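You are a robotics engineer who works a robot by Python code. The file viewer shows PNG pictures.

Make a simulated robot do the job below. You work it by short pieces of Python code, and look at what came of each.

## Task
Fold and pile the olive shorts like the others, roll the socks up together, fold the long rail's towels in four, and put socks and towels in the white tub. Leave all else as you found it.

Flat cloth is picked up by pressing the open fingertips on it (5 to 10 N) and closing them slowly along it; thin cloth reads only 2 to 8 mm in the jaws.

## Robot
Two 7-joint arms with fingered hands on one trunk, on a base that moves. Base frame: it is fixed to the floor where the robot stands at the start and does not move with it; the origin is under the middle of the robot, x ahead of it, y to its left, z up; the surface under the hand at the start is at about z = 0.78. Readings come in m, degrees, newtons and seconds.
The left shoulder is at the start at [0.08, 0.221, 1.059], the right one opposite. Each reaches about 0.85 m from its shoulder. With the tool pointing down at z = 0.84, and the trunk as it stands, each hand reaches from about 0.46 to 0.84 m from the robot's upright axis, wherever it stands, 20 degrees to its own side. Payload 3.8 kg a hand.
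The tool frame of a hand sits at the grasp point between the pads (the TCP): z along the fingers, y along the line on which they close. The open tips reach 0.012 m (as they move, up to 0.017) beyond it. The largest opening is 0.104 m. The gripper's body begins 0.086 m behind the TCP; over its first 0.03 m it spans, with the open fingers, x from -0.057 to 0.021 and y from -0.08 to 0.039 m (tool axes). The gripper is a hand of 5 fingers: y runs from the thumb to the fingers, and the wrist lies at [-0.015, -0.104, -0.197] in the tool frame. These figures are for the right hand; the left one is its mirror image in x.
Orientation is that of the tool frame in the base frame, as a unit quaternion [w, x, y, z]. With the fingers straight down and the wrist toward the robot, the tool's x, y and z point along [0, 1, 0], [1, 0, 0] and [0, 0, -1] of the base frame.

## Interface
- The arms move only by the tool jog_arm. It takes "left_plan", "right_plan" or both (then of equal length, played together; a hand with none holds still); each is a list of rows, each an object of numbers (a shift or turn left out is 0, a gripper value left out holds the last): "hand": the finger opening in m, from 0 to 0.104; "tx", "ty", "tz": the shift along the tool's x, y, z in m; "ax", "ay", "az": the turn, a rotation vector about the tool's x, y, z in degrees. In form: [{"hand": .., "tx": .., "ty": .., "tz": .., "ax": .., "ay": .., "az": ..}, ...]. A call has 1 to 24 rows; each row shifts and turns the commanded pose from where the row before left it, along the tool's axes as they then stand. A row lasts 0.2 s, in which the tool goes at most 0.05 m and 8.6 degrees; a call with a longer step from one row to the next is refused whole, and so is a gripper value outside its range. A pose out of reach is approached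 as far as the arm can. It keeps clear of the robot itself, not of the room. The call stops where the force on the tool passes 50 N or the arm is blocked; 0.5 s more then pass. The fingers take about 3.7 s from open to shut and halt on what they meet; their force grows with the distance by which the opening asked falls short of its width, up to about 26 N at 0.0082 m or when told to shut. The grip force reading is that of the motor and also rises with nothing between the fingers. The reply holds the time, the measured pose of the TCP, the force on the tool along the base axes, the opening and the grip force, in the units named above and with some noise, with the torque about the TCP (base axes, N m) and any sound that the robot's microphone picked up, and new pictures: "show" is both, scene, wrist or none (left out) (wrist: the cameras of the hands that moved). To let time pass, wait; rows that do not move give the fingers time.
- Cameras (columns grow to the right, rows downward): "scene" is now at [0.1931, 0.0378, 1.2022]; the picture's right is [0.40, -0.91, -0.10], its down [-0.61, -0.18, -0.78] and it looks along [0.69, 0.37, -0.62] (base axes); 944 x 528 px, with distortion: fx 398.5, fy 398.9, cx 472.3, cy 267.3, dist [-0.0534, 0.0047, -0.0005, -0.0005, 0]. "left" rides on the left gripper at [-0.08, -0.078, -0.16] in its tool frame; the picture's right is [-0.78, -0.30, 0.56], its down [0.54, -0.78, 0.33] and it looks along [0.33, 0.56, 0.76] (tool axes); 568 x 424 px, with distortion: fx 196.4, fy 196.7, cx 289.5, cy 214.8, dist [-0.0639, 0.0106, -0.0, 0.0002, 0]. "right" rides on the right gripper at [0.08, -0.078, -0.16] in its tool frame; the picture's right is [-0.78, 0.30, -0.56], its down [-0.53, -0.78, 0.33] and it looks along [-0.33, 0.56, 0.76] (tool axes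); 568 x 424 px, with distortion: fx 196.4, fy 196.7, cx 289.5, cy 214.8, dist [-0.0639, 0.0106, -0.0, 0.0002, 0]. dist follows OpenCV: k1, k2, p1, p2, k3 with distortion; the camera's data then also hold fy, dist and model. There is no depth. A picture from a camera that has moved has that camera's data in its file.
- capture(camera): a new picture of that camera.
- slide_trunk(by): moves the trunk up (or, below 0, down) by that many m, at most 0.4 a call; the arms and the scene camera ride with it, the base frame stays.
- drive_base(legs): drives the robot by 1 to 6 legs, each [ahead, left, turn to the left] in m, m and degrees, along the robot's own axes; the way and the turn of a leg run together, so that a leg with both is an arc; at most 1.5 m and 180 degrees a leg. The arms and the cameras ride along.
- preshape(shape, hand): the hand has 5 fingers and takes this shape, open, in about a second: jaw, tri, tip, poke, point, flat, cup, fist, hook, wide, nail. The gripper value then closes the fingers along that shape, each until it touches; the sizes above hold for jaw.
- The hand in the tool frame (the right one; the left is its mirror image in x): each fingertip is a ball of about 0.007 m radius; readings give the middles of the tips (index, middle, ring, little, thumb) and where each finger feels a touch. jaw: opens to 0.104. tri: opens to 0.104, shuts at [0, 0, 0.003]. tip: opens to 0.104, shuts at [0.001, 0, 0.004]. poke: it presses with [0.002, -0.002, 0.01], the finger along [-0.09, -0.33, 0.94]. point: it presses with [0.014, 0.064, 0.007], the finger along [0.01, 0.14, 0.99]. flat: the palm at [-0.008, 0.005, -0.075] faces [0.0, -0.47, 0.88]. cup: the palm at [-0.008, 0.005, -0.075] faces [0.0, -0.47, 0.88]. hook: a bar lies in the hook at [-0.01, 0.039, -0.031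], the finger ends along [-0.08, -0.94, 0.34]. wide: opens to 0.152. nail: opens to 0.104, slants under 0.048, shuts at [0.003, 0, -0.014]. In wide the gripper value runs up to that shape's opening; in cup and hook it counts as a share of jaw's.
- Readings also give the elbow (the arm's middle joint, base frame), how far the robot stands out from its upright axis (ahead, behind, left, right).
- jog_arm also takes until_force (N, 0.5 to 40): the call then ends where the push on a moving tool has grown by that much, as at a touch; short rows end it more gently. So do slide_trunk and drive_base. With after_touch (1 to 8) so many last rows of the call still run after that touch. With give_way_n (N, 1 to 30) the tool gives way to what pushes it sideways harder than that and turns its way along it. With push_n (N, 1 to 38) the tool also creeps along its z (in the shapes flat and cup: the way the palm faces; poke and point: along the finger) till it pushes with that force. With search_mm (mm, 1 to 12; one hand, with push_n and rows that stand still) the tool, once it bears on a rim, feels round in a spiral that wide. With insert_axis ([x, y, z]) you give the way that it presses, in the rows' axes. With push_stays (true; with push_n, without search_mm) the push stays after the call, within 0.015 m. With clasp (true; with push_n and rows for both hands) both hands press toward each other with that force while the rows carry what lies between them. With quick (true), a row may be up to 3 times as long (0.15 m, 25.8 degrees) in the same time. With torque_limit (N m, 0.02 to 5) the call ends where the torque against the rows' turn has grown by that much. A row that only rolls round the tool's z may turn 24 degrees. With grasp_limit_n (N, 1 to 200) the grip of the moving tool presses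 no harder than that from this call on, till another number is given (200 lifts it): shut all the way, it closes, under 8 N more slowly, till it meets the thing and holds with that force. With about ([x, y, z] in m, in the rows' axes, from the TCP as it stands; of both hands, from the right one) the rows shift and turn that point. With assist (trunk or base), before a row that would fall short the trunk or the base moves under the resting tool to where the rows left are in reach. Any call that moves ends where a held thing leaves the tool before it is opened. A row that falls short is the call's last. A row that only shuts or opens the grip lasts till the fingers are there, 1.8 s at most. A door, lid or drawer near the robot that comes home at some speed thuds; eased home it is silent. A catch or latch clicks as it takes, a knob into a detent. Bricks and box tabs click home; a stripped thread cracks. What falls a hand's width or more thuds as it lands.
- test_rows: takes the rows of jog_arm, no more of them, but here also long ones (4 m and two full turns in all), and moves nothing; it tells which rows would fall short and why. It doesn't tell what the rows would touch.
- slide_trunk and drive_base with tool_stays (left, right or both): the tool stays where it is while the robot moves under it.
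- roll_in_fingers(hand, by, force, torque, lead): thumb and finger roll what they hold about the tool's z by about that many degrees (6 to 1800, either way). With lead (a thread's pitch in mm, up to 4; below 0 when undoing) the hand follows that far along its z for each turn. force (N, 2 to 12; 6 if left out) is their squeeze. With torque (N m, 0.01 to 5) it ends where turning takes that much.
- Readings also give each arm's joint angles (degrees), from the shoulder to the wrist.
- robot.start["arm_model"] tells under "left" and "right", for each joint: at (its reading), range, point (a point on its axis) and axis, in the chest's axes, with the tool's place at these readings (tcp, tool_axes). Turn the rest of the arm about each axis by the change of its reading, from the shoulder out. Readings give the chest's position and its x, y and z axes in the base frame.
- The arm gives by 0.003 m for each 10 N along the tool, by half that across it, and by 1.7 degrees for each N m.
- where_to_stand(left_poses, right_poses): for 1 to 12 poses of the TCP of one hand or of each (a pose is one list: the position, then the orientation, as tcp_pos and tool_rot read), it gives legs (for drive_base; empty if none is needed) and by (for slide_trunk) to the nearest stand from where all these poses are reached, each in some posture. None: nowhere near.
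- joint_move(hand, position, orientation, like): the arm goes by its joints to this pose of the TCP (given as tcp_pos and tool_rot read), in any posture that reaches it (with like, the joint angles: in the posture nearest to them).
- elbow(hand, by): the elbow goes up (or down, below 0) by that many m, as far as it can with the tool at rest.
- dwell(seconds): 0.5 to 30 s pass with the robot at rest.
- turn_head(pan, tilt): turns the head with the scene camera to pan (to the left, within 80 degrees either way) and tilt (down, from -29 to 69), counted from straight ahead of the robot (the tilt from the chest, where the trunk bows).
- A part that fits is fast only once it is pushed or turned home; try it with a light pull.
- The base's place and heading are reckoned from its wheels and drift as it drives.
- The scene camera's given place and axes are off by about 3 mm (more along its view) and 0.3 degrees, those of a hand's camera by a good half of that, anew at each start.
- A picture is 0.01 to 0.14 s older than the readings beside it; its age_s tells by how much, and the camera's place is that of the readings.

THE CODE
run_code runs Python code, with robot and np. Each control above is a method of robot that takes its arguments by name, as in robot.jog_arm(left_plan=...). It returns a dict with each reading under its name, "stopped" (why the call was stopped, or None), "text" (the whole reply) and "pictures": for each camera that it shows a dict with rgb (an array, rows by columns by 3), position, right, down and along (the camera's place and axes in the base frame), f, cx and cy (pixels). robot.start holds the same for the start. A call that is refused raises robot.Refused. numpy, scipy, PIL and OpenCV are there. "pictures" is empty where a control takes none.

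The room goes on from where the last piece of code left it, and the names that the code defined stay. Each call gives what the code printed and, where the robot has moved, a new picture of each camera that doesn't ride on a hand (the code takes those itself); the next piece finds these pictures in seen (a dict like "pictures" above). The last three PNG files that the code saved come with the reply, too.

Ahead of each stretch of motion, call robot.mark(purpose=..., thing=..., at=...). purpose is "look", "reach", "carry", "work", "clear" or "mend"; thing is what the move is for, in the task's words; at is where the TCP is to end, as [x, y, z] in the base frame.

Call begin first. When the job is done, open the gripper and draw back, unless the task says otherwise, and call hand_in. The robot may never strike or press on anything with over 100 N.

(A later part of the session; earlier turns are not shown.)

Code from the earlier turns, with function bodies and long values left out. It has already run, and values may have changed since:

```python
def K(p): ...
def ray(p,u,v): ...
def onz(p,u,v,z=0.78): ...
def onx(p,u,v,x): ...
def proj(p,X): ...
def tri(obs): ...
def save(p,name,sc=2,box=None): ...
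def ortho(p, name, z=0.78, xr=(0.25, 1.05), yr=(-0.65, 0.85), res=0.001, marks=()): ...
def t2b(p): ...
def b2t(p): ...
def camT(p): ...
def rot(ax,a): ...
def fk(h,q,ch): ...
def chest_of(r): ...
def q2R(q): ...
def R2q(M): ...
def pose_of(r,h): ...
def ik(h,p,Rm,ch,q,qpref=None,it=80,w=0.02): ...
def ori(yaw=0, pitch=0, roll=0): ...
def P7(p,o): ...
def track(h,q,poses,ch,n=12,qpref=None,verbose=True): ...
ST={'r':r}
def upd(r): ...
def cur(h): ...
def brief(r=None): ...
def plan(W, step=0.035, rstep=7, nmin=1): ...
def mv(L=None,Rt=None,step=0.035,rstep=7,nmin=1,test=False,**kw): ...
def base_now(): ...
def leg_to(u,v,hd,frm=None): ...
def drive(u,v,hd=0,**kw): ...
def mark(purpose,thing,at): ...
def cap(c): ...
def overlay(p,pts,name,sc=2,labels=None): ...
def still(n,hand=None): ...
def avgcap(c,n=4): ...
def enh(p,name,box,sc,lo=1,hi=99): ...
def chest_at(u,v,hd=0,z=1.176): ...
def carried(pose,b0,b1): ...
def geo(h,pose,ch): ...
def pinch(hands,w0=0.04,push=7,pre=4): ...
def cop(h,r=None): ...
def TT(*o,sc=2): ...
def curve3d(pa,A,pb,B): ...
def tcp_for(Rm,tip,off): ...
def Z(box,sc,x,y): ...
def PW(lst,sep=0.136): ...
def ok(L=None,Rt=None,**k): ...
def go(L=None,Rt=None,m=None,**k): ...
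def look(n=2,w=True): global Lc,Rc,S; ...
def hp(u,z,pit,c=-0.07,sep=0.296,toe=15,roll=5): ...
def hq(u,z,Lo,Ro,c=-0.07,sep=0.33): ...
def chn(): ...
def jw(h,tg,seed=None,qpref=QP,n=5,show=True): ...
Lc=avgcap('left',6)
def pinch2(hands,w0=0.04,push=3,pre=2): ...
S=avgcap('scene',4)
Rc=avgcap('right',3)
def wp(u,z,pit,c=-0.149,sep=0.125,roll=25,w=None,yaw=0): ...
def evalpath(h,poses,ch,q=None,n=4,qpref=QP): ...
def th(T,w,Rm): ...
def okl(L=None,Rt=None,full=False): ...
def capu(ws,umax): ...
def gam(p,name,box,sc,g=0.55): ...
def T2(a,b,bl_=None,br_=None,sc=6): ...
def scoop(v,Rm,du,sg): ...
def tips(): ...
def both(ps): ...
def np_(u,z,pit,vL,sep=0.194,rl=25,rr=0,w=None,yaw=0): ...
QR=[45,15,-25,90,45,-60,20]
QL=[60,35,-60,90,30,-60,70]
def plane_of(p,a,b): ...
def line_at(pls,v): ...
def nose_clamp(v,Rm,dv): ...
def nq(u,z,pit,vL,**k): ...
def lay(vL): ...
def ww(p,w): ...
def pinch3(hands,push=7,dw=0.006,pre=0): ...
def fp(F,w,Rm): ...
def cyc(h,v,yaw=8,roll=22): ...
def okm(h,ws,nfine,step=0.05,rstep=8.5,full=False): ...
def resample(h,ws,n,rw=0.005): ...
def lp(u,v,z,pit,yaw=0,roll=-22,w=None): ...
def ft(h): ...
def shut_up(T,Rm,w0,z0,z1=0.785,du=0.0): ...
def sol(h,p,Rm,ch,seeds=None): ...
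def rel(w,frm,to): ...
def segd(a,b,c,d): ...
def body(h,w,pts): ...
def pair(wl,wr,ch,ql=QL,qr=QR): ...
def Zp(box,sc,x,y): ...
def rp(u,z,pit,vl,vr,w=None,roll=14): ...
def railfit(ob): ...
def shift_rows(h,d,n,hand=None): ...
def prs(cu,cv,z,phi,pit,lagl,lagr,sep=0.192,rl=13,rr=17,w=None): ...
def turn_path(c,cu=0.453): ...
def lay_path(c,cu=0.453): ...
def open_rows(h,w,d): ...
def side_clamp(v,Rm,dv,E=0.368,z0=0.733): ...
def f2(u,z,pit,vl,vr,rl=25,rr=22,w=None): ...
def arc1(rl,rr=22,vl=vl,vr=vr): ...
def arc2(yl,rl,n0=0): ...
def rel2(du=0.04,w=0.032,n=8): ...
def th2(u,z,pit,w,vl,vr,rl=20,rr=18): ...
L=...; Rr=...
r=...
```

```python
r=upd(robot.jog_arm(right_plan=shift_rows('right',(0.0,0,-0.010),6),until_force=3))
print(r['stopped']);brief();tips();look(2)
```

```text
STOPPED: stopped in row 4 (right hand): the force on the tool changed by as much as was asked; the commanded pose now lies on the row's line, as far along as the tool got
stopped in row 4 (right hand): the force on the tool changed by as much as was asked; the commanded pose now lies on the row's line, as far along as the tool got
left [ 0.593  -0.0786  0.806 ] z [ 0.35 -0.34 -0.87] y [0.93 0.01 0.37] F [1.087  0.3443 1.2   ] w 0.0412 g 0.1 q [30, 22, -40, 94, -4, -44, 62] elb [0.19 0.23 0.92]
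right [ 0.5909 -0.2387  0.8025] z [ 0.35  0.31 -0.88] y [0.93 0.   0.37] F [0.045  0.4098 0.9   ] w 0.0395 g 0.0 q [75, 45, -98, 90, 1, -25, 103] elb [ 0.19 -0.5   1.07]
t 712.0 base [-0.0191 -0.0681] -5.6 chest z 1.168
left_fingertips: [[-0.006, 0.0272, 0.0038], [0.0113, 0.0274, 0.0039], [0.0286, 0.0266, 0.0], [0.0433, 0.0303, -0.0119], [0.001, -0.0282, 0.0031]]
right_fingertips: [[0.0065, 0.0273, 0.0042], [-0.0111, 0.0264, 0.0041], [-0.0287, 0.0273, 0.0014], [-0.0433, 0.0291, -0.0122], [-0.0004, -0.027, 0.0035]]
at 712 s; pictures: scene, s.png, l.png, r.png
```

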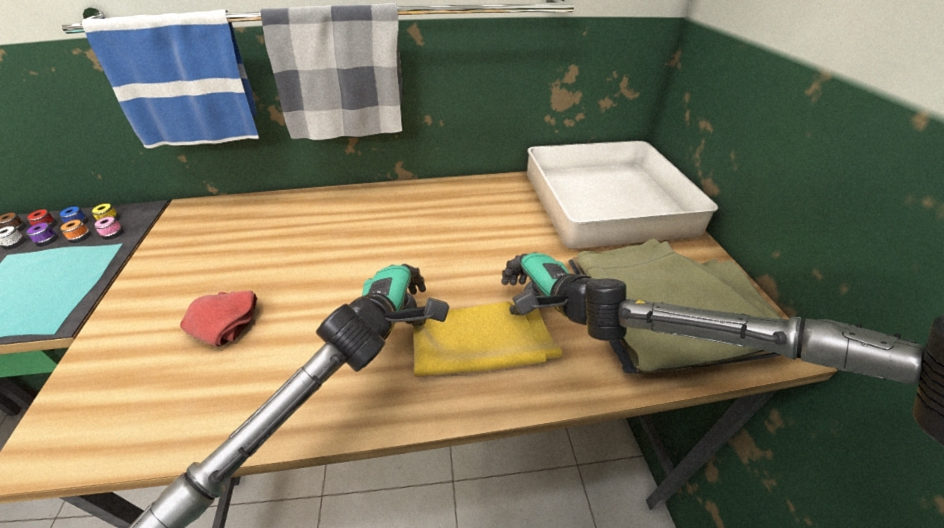

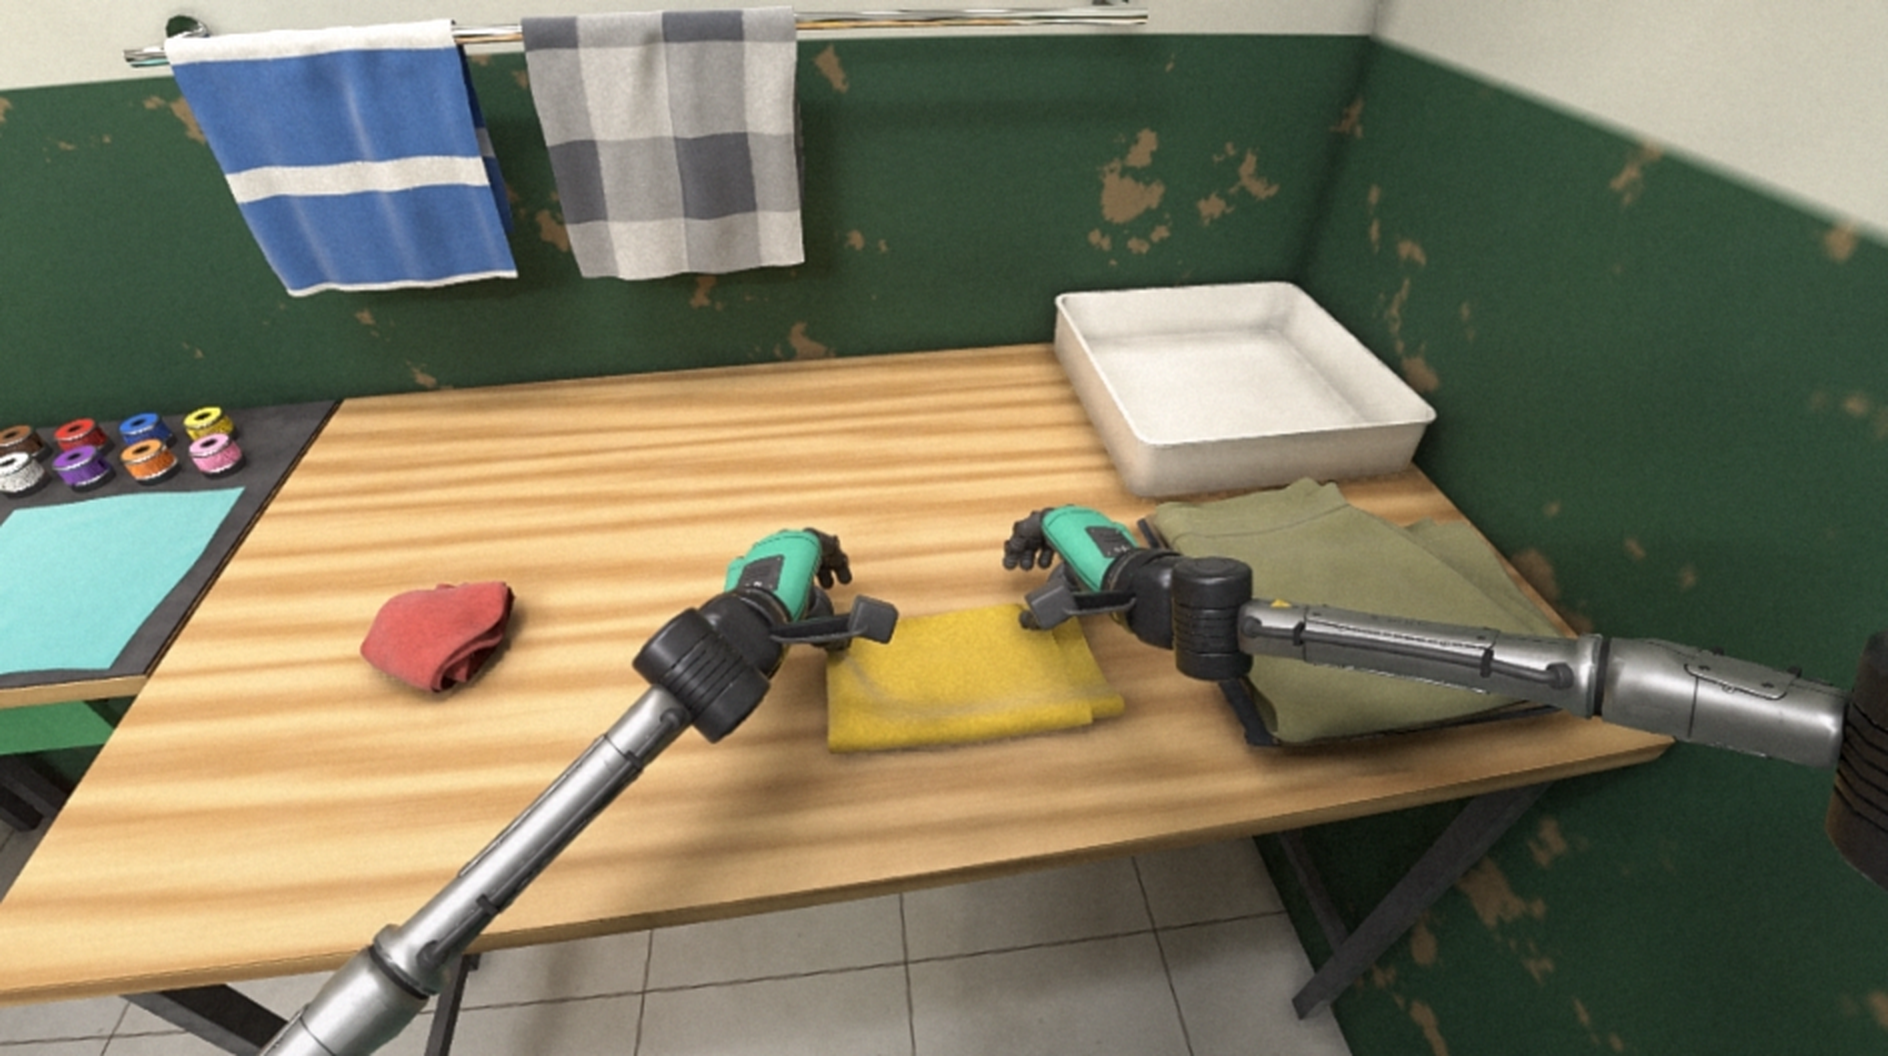

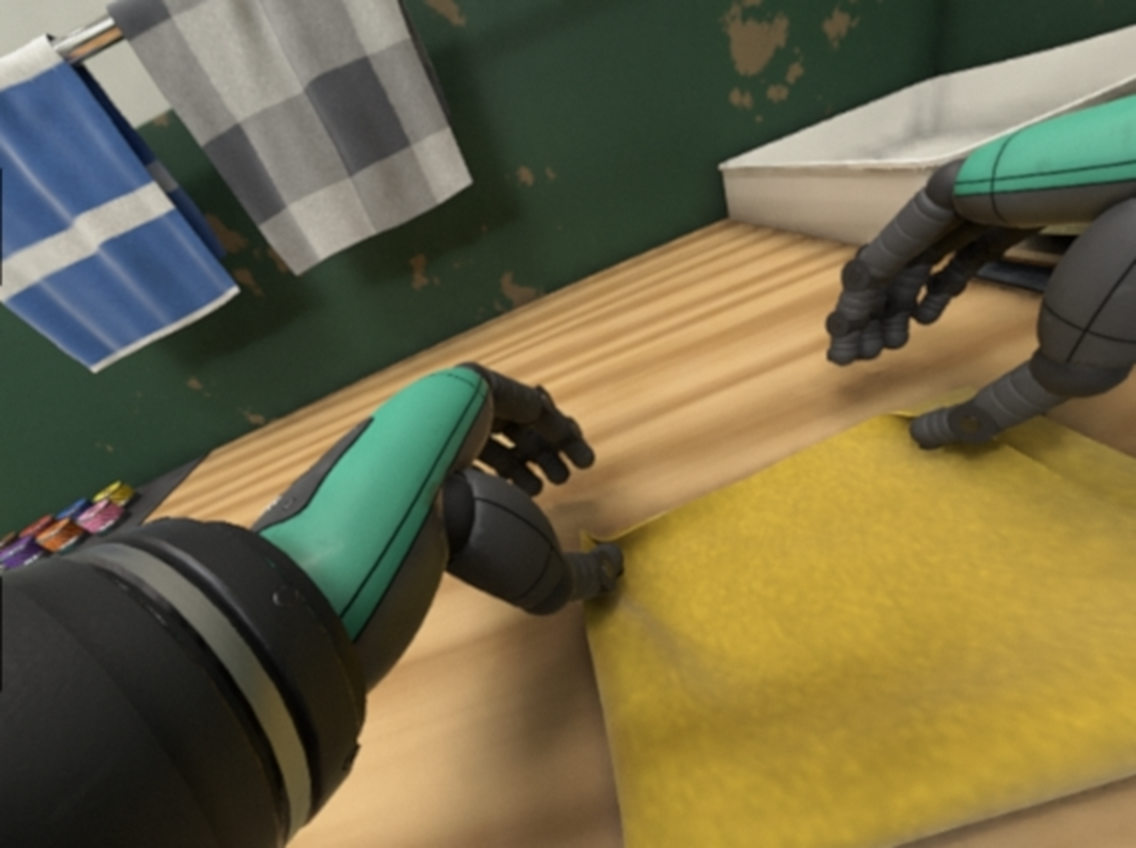

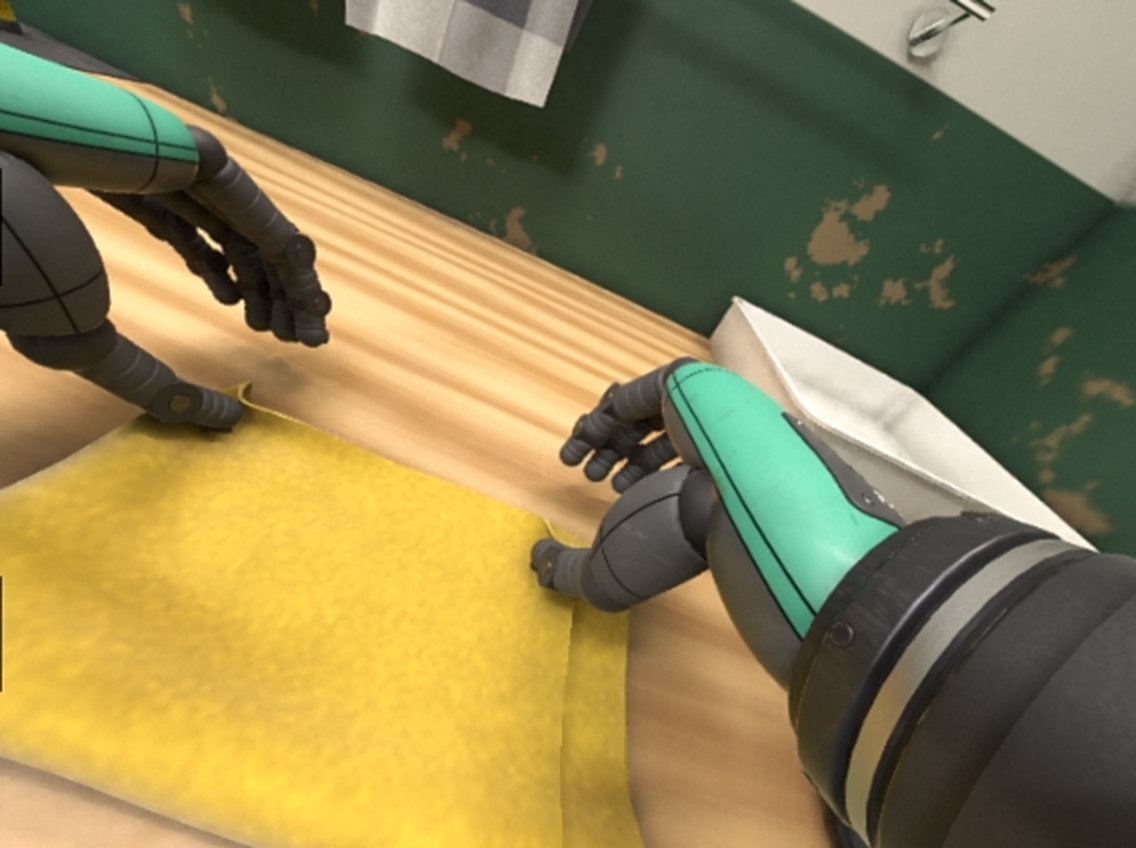

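```python
def dragp(d,dz=-0.0015):
    o=[]
    for h in('left','right'):
        p,Rm=cur(h);o.append([(p+np.array([d[0]*0.05,d[1]*0.05,dz]),Rm),(p+np.array([d[0],d[1],dz]),Rm)])
    return o
L,Rr=dragp((-0.06,-0.014))
r=go(L,Rr,m=('carry','yellow towel'),step=0.008)
look(2)
```

```text
left [ 0.5329 -0.0923  0.8049] z [ 0.35 -0.35 -0.87] y [0.93 0.   0.37] F [1.403 0.334 2.5  ] w 0.0417 g 0.0 q [21, 23, -41, 106, -11, -49, 64] elb [0.15 0.23 0.9 ]
right [ 0.5321 -0.2513  0.8031] z [ 0.35  0.31 -0.88] y [0.93 0.   0.37] F [1.403 0.334 4.   ] w 0.0398 g 0.1 q [69, 55, -95, 104, -5, -30, 105] elb [ 0.15 -0.53  1.07]
t 714.2 base [-0.0191 -0.0681] -5.6 chest z 1.168
at 714 s; pictures: scene, s.png, l.png, r.png
```

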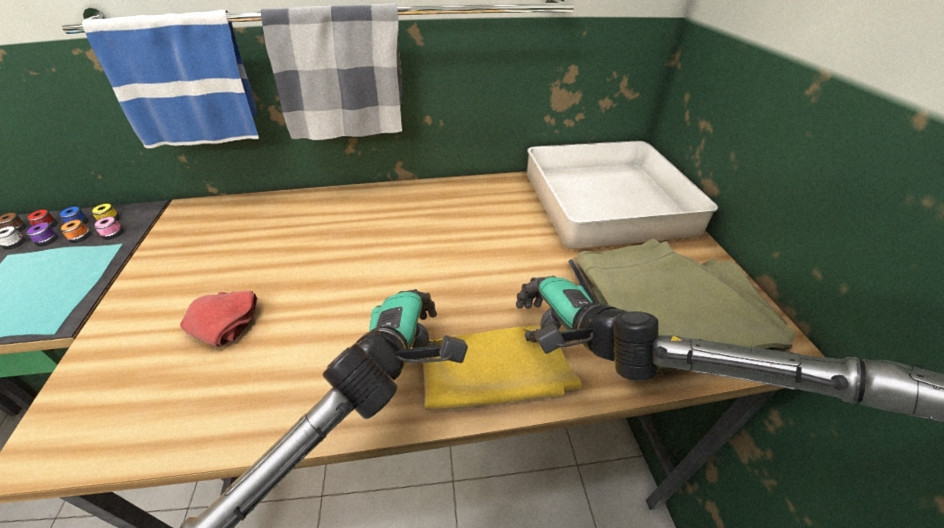

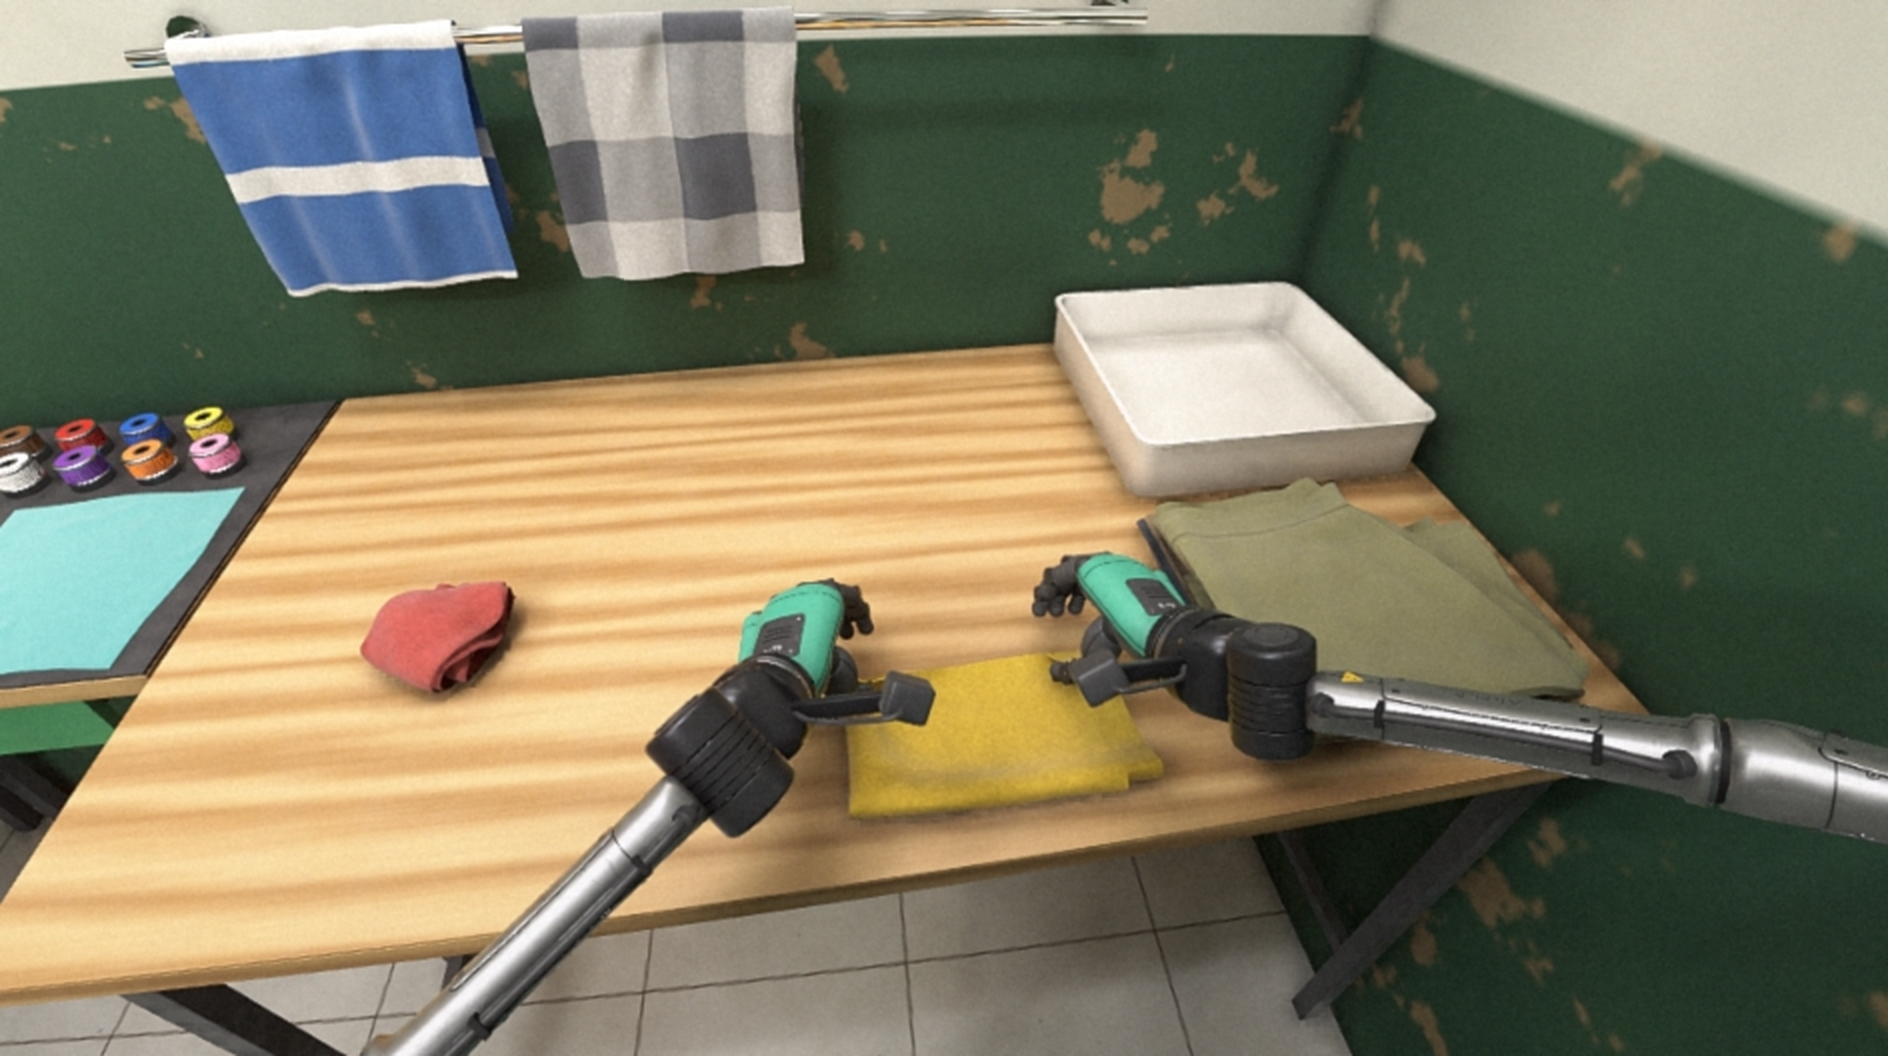

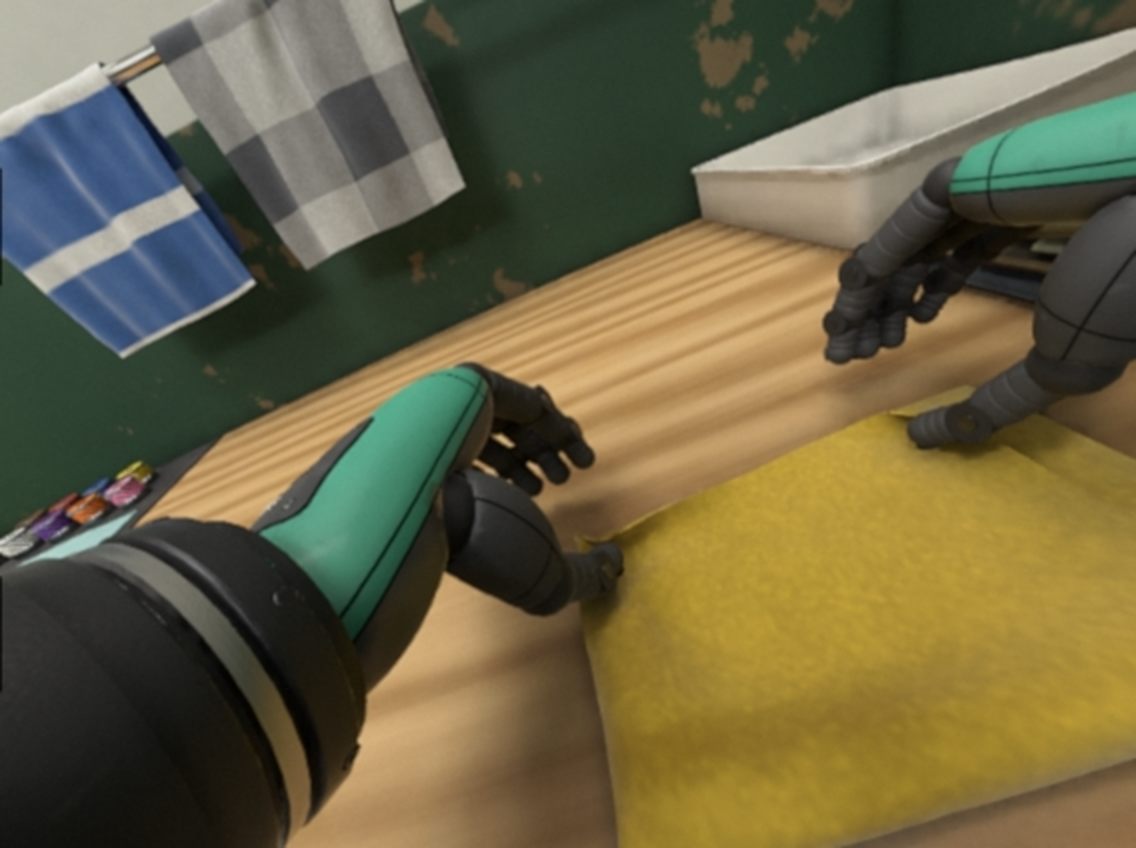

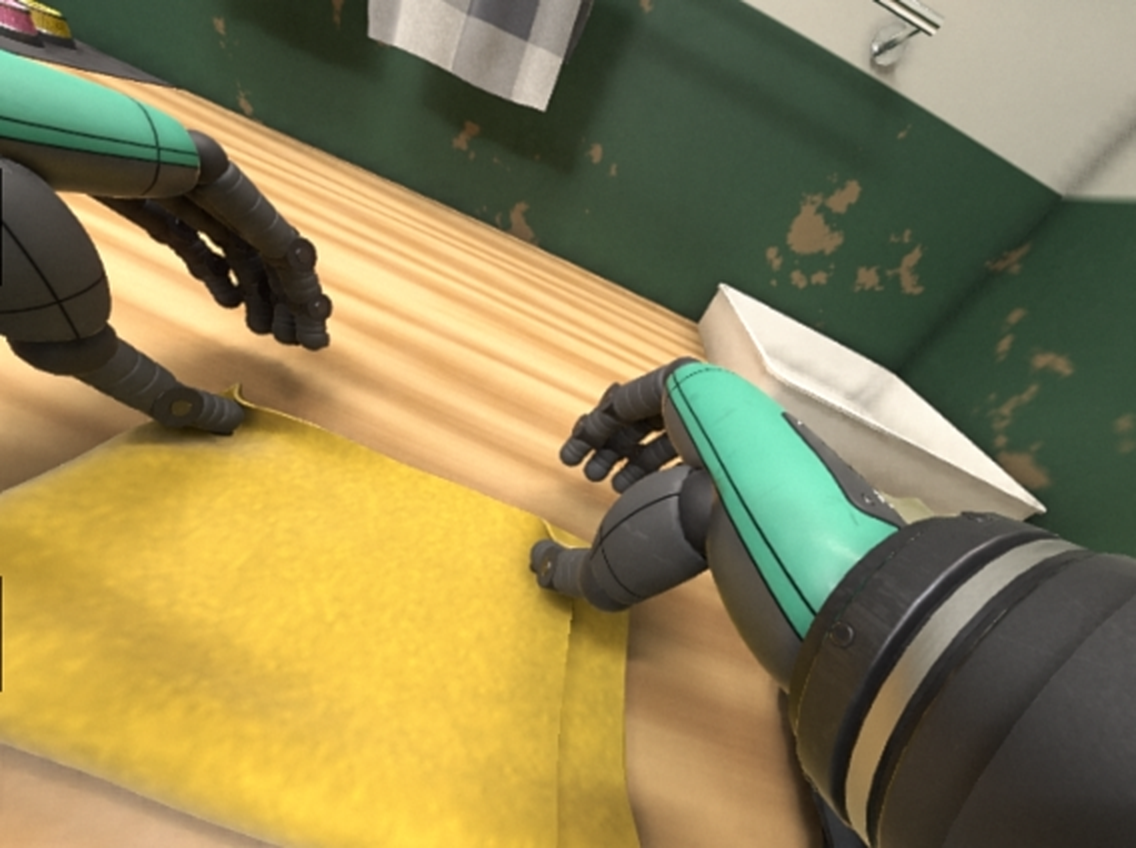

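```python
print(onz(S,850/2,817/2,0.782),onz(S,1128/2,787/2,0.782),onz(S,1000/2,868/2,0.778),onz(S,700/2,908/2,0.778))
L,Rr=dragp((-0.059,-0.014),dz=-0.0005)
L=L[1:];Rr=[(Rr[1][0]+np.array([0,0,0.0]),Rr[1][1])]
r=go(L,Rr,m=('carry','yellow towel'),step=0.008)
look(2)
```

```text
[ 0.4111 -0.0711  0.782 ] [ 0.4036 -0.2733  0.782 ] [ 0.3603 -0.1689  0.778 ] [0.3625 0.0311 0.778 ]
left [ 0.4747 -0.1054  0.8047] z [ 0.35 -0.34 -0.87] y [0.93 0.01 0.37] F [1.5315 0.3931 2.8   ] w 0.0414 g 0.1 q [14, 23, -43, 114, -19, -54, 68] elb [0.11 0.24 0.89]
right [ 0.4731 -0.2654  0.8031] z [ 0.35  0.31 -0.88] y [0.93 0.   0.37] F [1.1666 0.8479 4.8   ] w 0.0403 g 0.0 q [65, 64, -95, 115, -13, -32, 109] elb [ 0.11 -0.56  1.08]
t 716.3 base [-0.0191 -0.0681] -5.6 chest z 1.1683
at 716 s; pictures: scene, s.png, l.png, r.png
```

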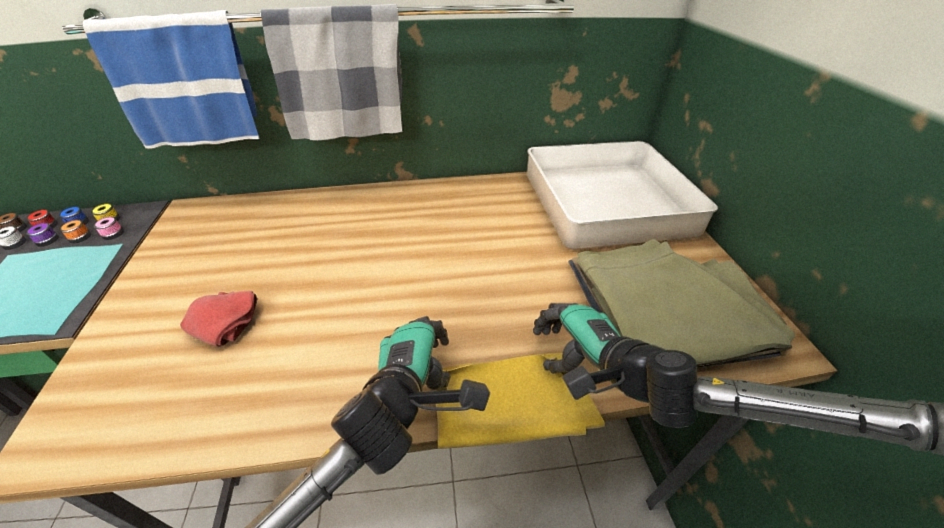

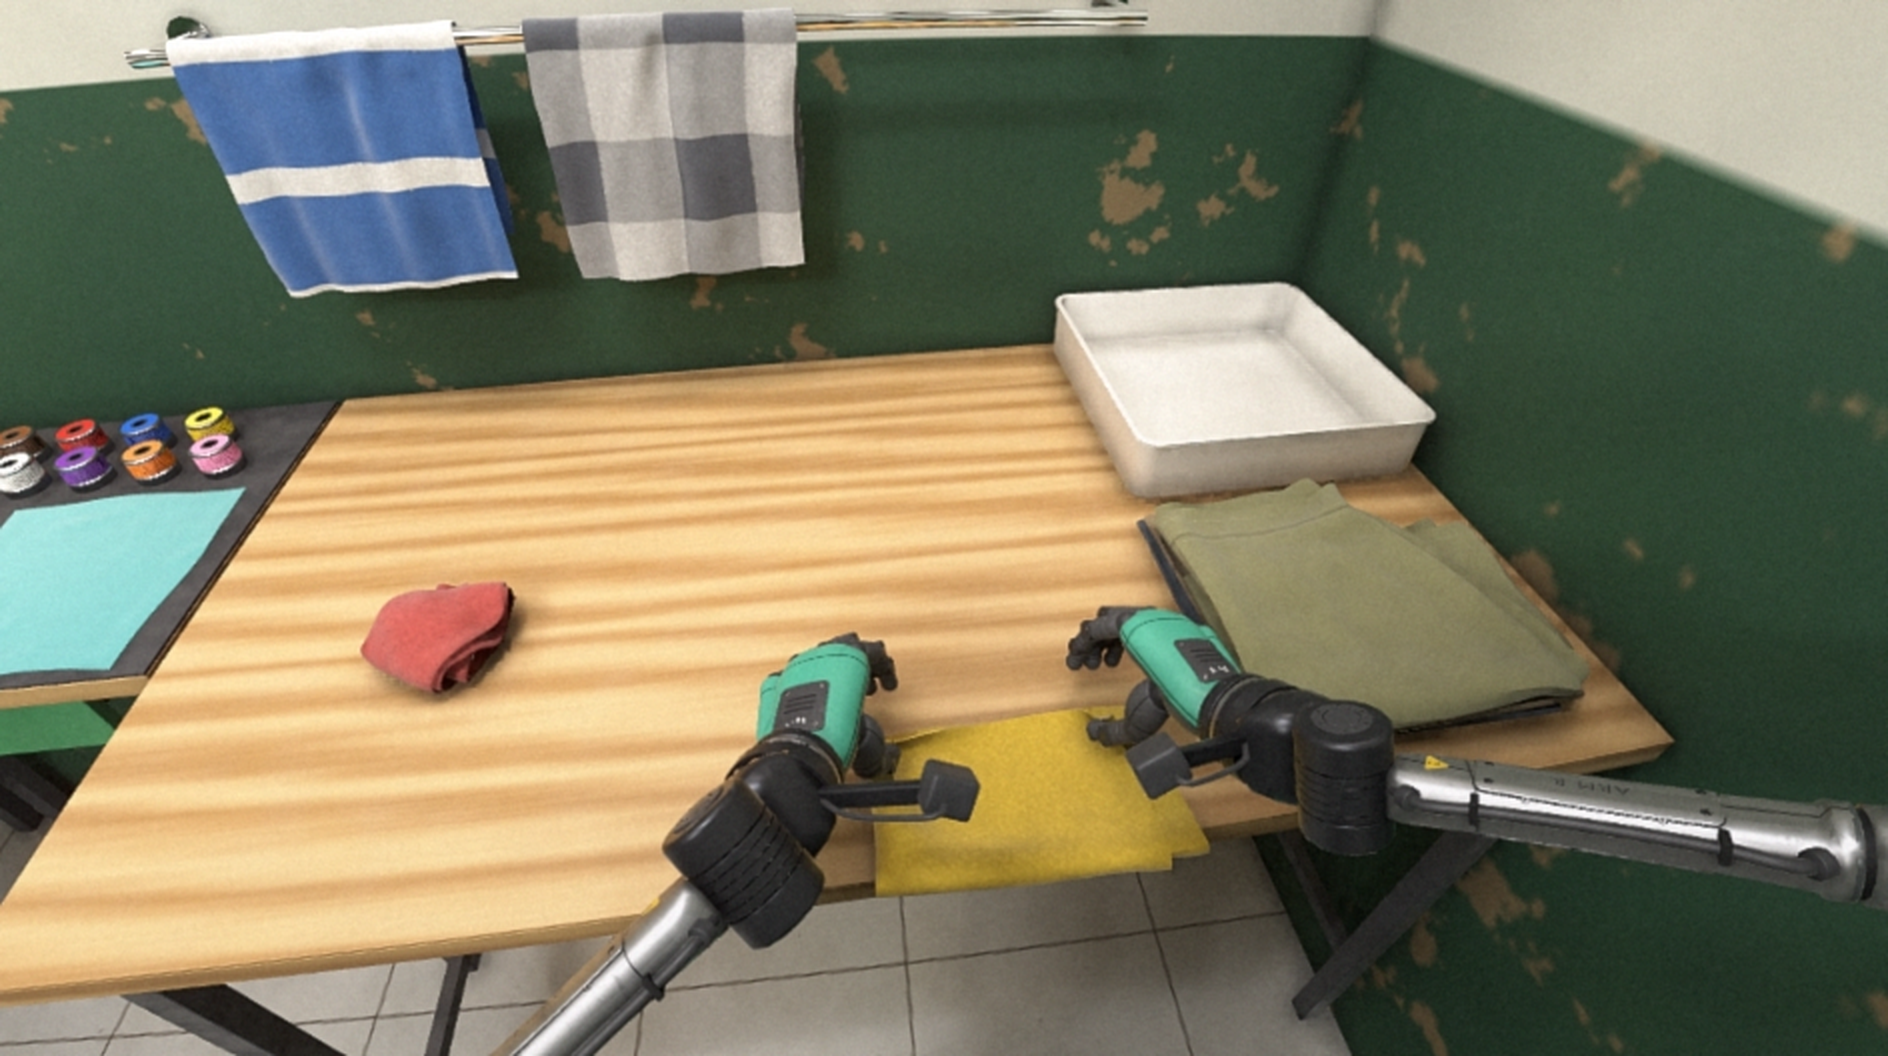

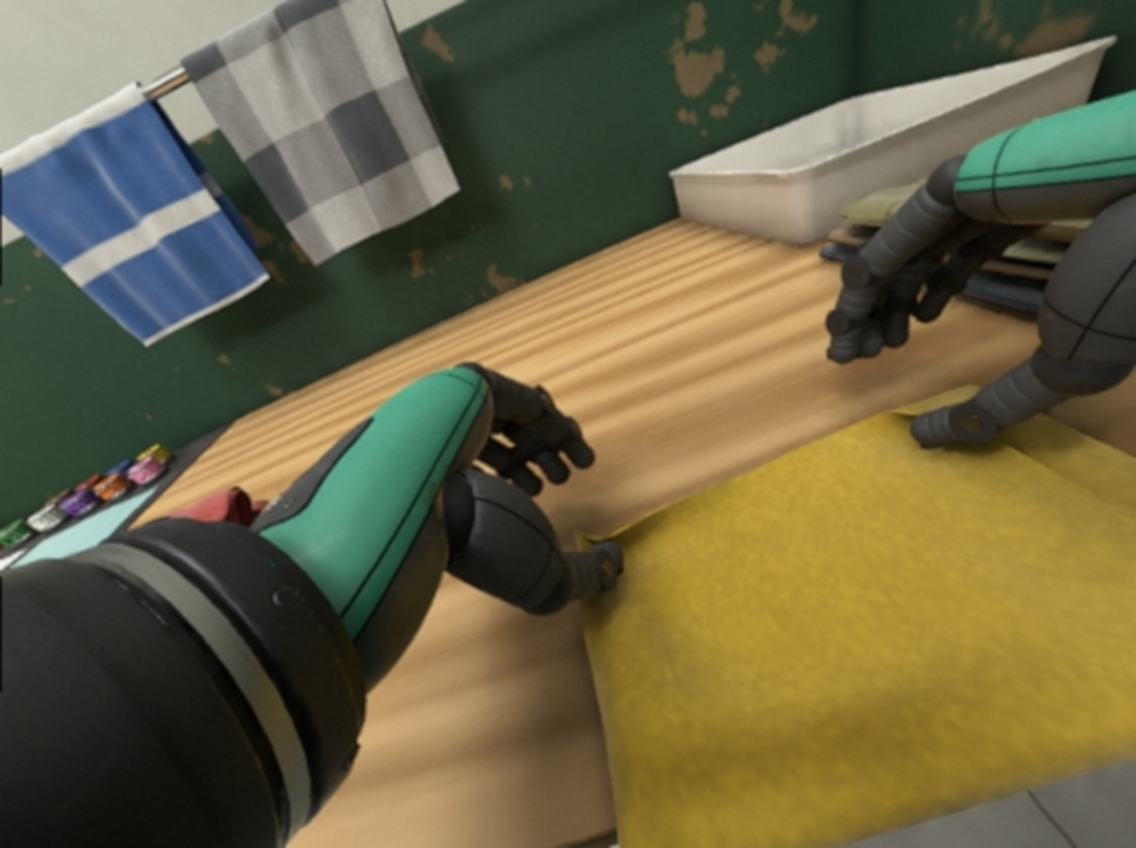

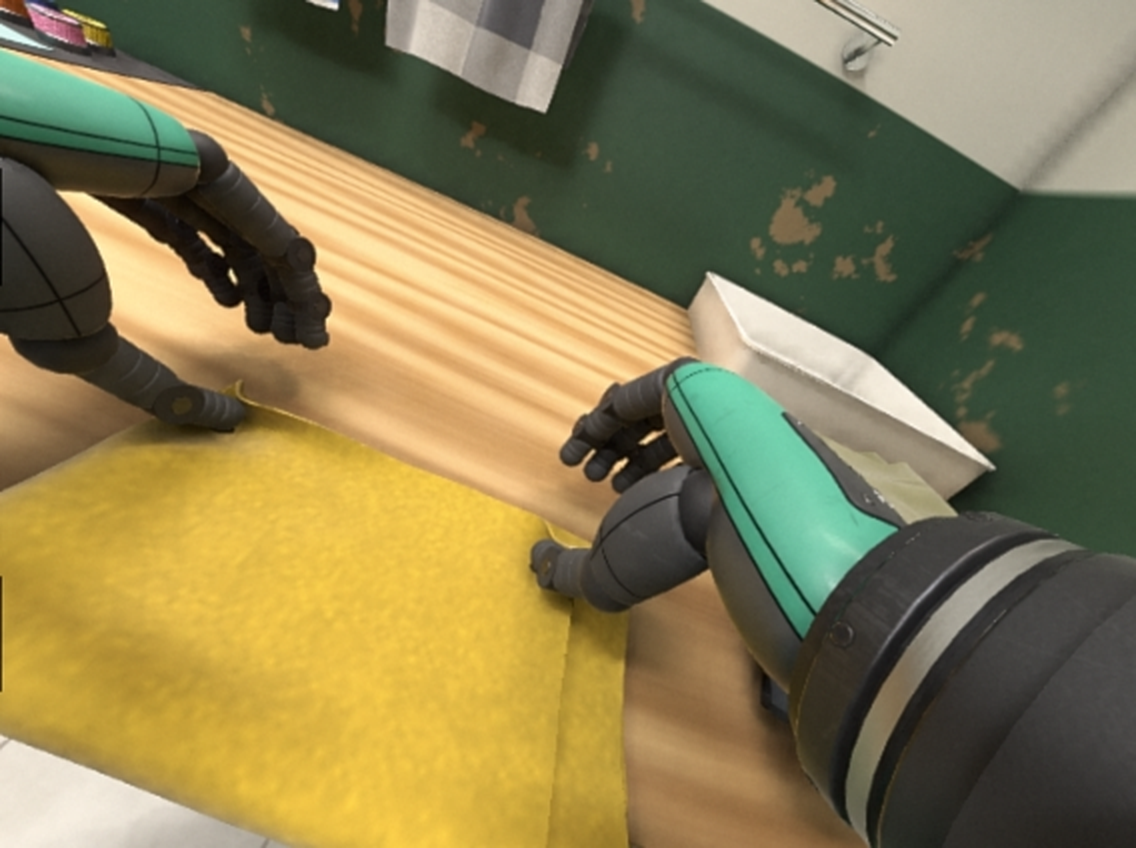

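```python
gam(S,'a.png',(400,390,660,470),6,1.0)
for x,y,z in [(877,895,0.783),(1172,869,0.783),(1209,853,0.783),(860,884,0.778),(1230,826,0.778)]: print(onz(S,x/2,y/2,z))
```

```text
[ 0.3526 -0.0845  0.783 ]
[ 0.3389 -0.2829  0.783 ]
[ 0.3455 -0.3123  0.783 ]
[ 0.3639 -0.074   0.778 ]
[ 0.3643 -0.3372  0.778 ]
at 716 s; pictures: a.png
```

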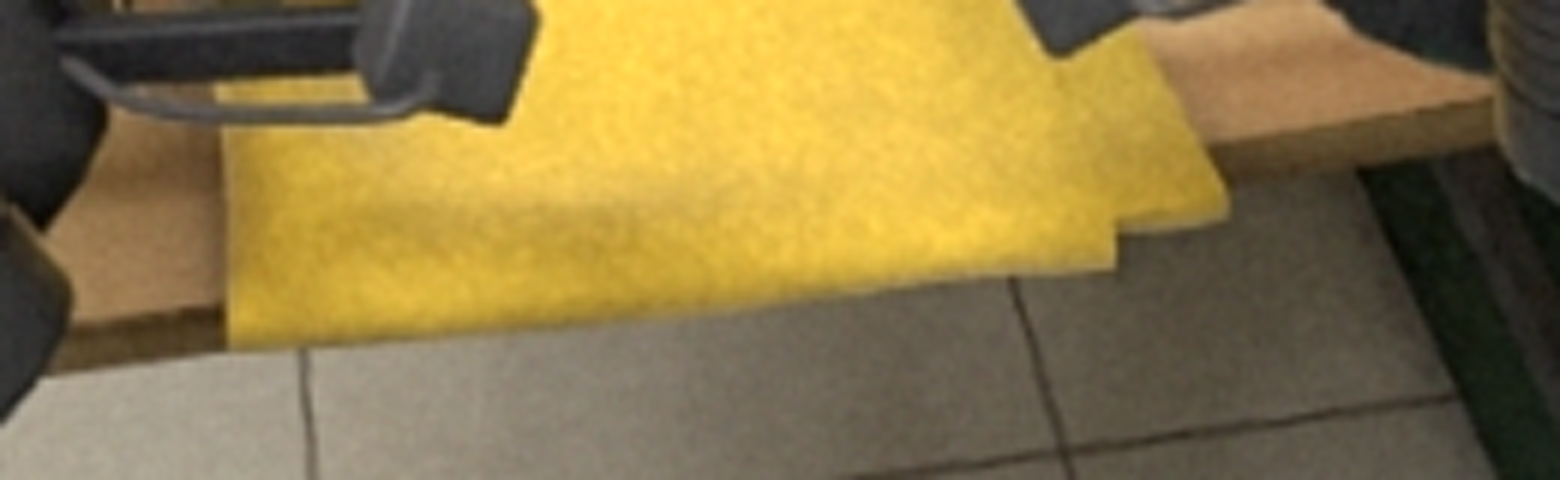

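```python
def onu(p,x,y,u):
    d=ray(p,x,y);o=np.array(p['position']);return o+d*(u-o[0])/d[0]
for x,y in [(522,22),(795,14),(583,277),(805,263),(166,42),(454,26),(292,296),(518,276)]: print(x,y,onu(S,x/2,y/2,0.975))
print(ST['r']['stands out'],ST['r']['trunk travel left (down, up)'],ST['r']['chest position'],ST['r']['chest axes'])
print(QL,QR)
```

```text
522 22 [0.975  0.1523 1.1857]
795 14 [ 0.975  -0.087   1.1832]
583 277 [0.975  0.163  0.9487]
805 263 [ 0.975  -0.072   0.9476]
166 42 [0.975  0.454  1.1886]
454 26 [0.975  0.2106 1.1856]
292 296 [0.975  0.4602 0.953 ]
518 276 [0.975  0.2283 0.955 ]
[0.56, 0.38, 0.38, 0.54] [-0.24, 0.216] [0.0127, -0.0711, 1.1683] [[0.9611, 0.2474, -0.1227], [-0.2492, 0.9684, -0.0001], [0.1188, 0.0307, 0.9924]]
[60, 35, -60, 90, 30, -60, 70] [45, 15, -25, 90, 45, -60, 20]
at 716 s; pictures: none, as the robot has not moved
```

```python
vl,vr=0.124,-0.059
for bu,cz in [(0.16,1.168),(0.17,1.168),(0.18,1.168),(0.19,1.168),(0.16,1.12),(0.16,1.09)]:
    ch=chest_at(bu,0.033,0,cz)
    L,Rr=both([rp(0.90,1.176,92,vl,vr),rp(0.989,1.176,92,vl,vr)])
    a=evalpath('left',L,ch,qpref=QL);b=evalpath('right',Rr,ch,qpref=QR)
    print(bu,cz,a[:2],a[-1][-1],b[:2],b[-1][-1])
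```

```text
0.16 1.168 (np.float64(0.0), 4) [90, 12, -97, 36, -78, -50, 168] (np.float64(0.0), 25) [71, 2, -25, 36, 21, 33, 2]
0.17 1.168 (np.float64(0.0), 9) [89, 16, -94, 43, -78, -50, 163] (np.float64(0.0), 26) [67, 3, -24, 43, 21, 30, 0]
0.18 1.168 (np.float64(0.0), 13) [88, 19, -92, 49, -78, -50, 159] (np.float64(0.0), 26) [63, 3, -22, 49, 21, 27, -1]
0.19 1.168 (np.float64(0.0), 16) [87, 22, -89, 54, -78, -50, 156] (np.float64(0.0), 26) [60, 4, -21, 54, 20, 25, -2]
0.16 1.12 (np.float64(0.0), 16) [94, 20, -85, 50, -79, -44, 156] (np.float64(0.0), 24) [71, 3, -20, 51, 20, 21, -1]
0.16 1.09 (np.float64(0.0), 23) [95, 23, -77, 57, -79, -39, 149] (np.float64(0.0), 23) [72, 2, -18, 57, 19, 15, -2]
at 716 s; pictures: none, as the robot has not moved
```

```python
pl,Rl=cur('left');pr,Rr_=cur('right')
L=[(pl+np.array([-0.015,0,0]),Rl)];Rr=[(pr+np.array([-0.004,0,0.0003]),Rr_)]
r=go(L,Rr,m=('carry','yellow towel'),step=0.005)
pl,Rl=cur('left');pr,Rr_=cur('right')
B0=base_now();B1=(0.17,0.033,0)
pre=rp(0.91,1.176,92,vl,vr,0.044)
mid=[(0.52,-0.07,0.93),(0.52,-0.25,0.93)]
L=[(pl+np.array([0.002,0,0.03]),Rl),((0.53,-0.085,0.93),ori(0,42,-17),0.044),((0.63,-0.065,1.07),ori(-3,70,-15),0.044),rel(pre[0],B1,B0)]
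Rr=[(pr+np.array([0.002,0,0.03]),Rr_),((0.53,-0.26,0.93),ori(0,42,16),0.044),((0.62,-0.245,1.07),ori(-3,70,15),0.044),rel(pre[1],B1,B0)]
print(L[-1][0],Rr[-1][0])
print(ok(L,Rr,step=0.04,rstep=7))
ch=chn()
print(evalpath('left',L,ch,q=np.array(ST['r']['left_joint angles'],float),qpref=QL))
print(evalpath('right',Rr,ch,q=np.array(ST['r']['right_joint angles'],float),qpref=QR))
```

```text
left [ 0.4599 -0.1056  0.8054] z [ 0.35 -0.34 -0.87] y [0.93 0.   0.37] F [1.6497 0.1361 2.8   ] w 0.0409 g 0.0 q [11, 24, -43, 117, -21, -54, 68] elb [0.1  0.24 0.89]
right [ 0.4684 -0.2654  0.8035] z [ 0.35  0.31 -0.88] y [0.93 0.   0.37] F [1.5212 0.077  4.8   ] w 0.0389 g 0.0 q [64, 65, -95, 116, -13, -32, 109] elb [ 0.1  -0.56  1.08]
t 717.4 base [-0.0191 -0.0681] -5.6 chest z 1.1684
[ 0.7262 -0.0497  1.176 ] [ 0.7084 -0.2319  1.176 ]
every row is in reach
(np.float64(0.0), 23, -37, np.float64(0.25), [[22, 30, -52, 120, -16, -62, 76], [34, 35, -55, 120, -28, -59, 82], [47, 35, -53, 107, -49, -43, 96], [69, 30, -63, 77, -85, -41, 138]])
(np.float64(0.0), 21, 14, np.float64(-0.56), [[41, 66, -64, 120, 2, -33, 86], [22, 52, -35, 120, -9, -30, 72], [26, 19, -18, 107, -19, -13, 47], [45, -2, -9, 77, -11, 14, 16]])
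at 717 s; pictures: scene
```

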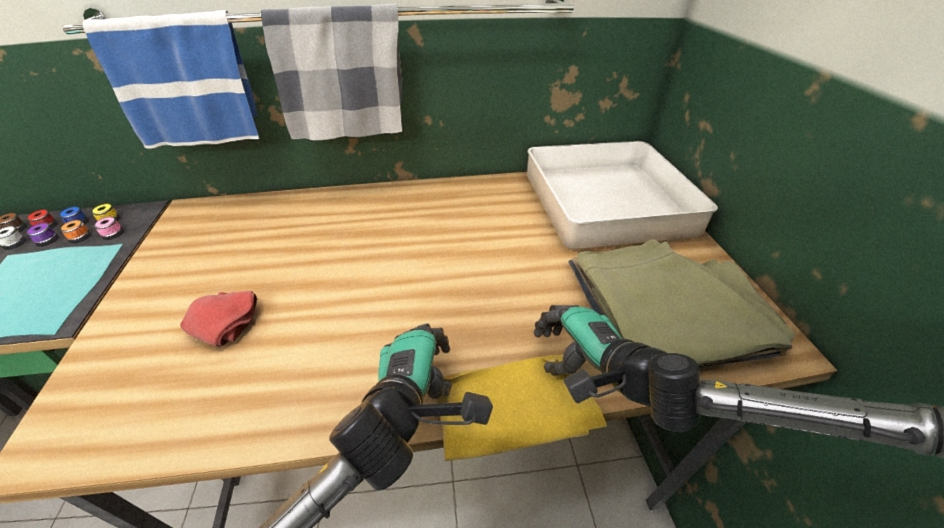

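```python
r=go(L,Rr,m=('reach','grey towel'),step=0.04,rstep=7)
look(2,w=False)
print(ST['r']['stands out'])
```

```text
left [ 0.7272 -0.0499  1.1734] z [ 0.94 -0.33  0.03] y [-0.03  0.    1.  ] F [ 0.708   1.3374 -0.6   ] w 0.044 g 0.2 q [54, 20, -37, 77, -110, -26, 142] elb [0.28 0.2  0.99]
right [ 0.7085 -0.2336  1.1718] z [0.99 0.14 0.03] y [-0.03  0.    1.  ] F [-0.5524  0.5242 -1.4   ] w 0.0437 g 0.0 q [78, 32, -78, 76, -76, -49, 140] elb [ 0.24 -0.45  1.08]
t 721.2 base [-0.0191 -0.0681] -5.6 chest z 1.1674
[0.76, 0.38, 0.38, 0.43]
at 721 s; pictures: scene, s.png
```

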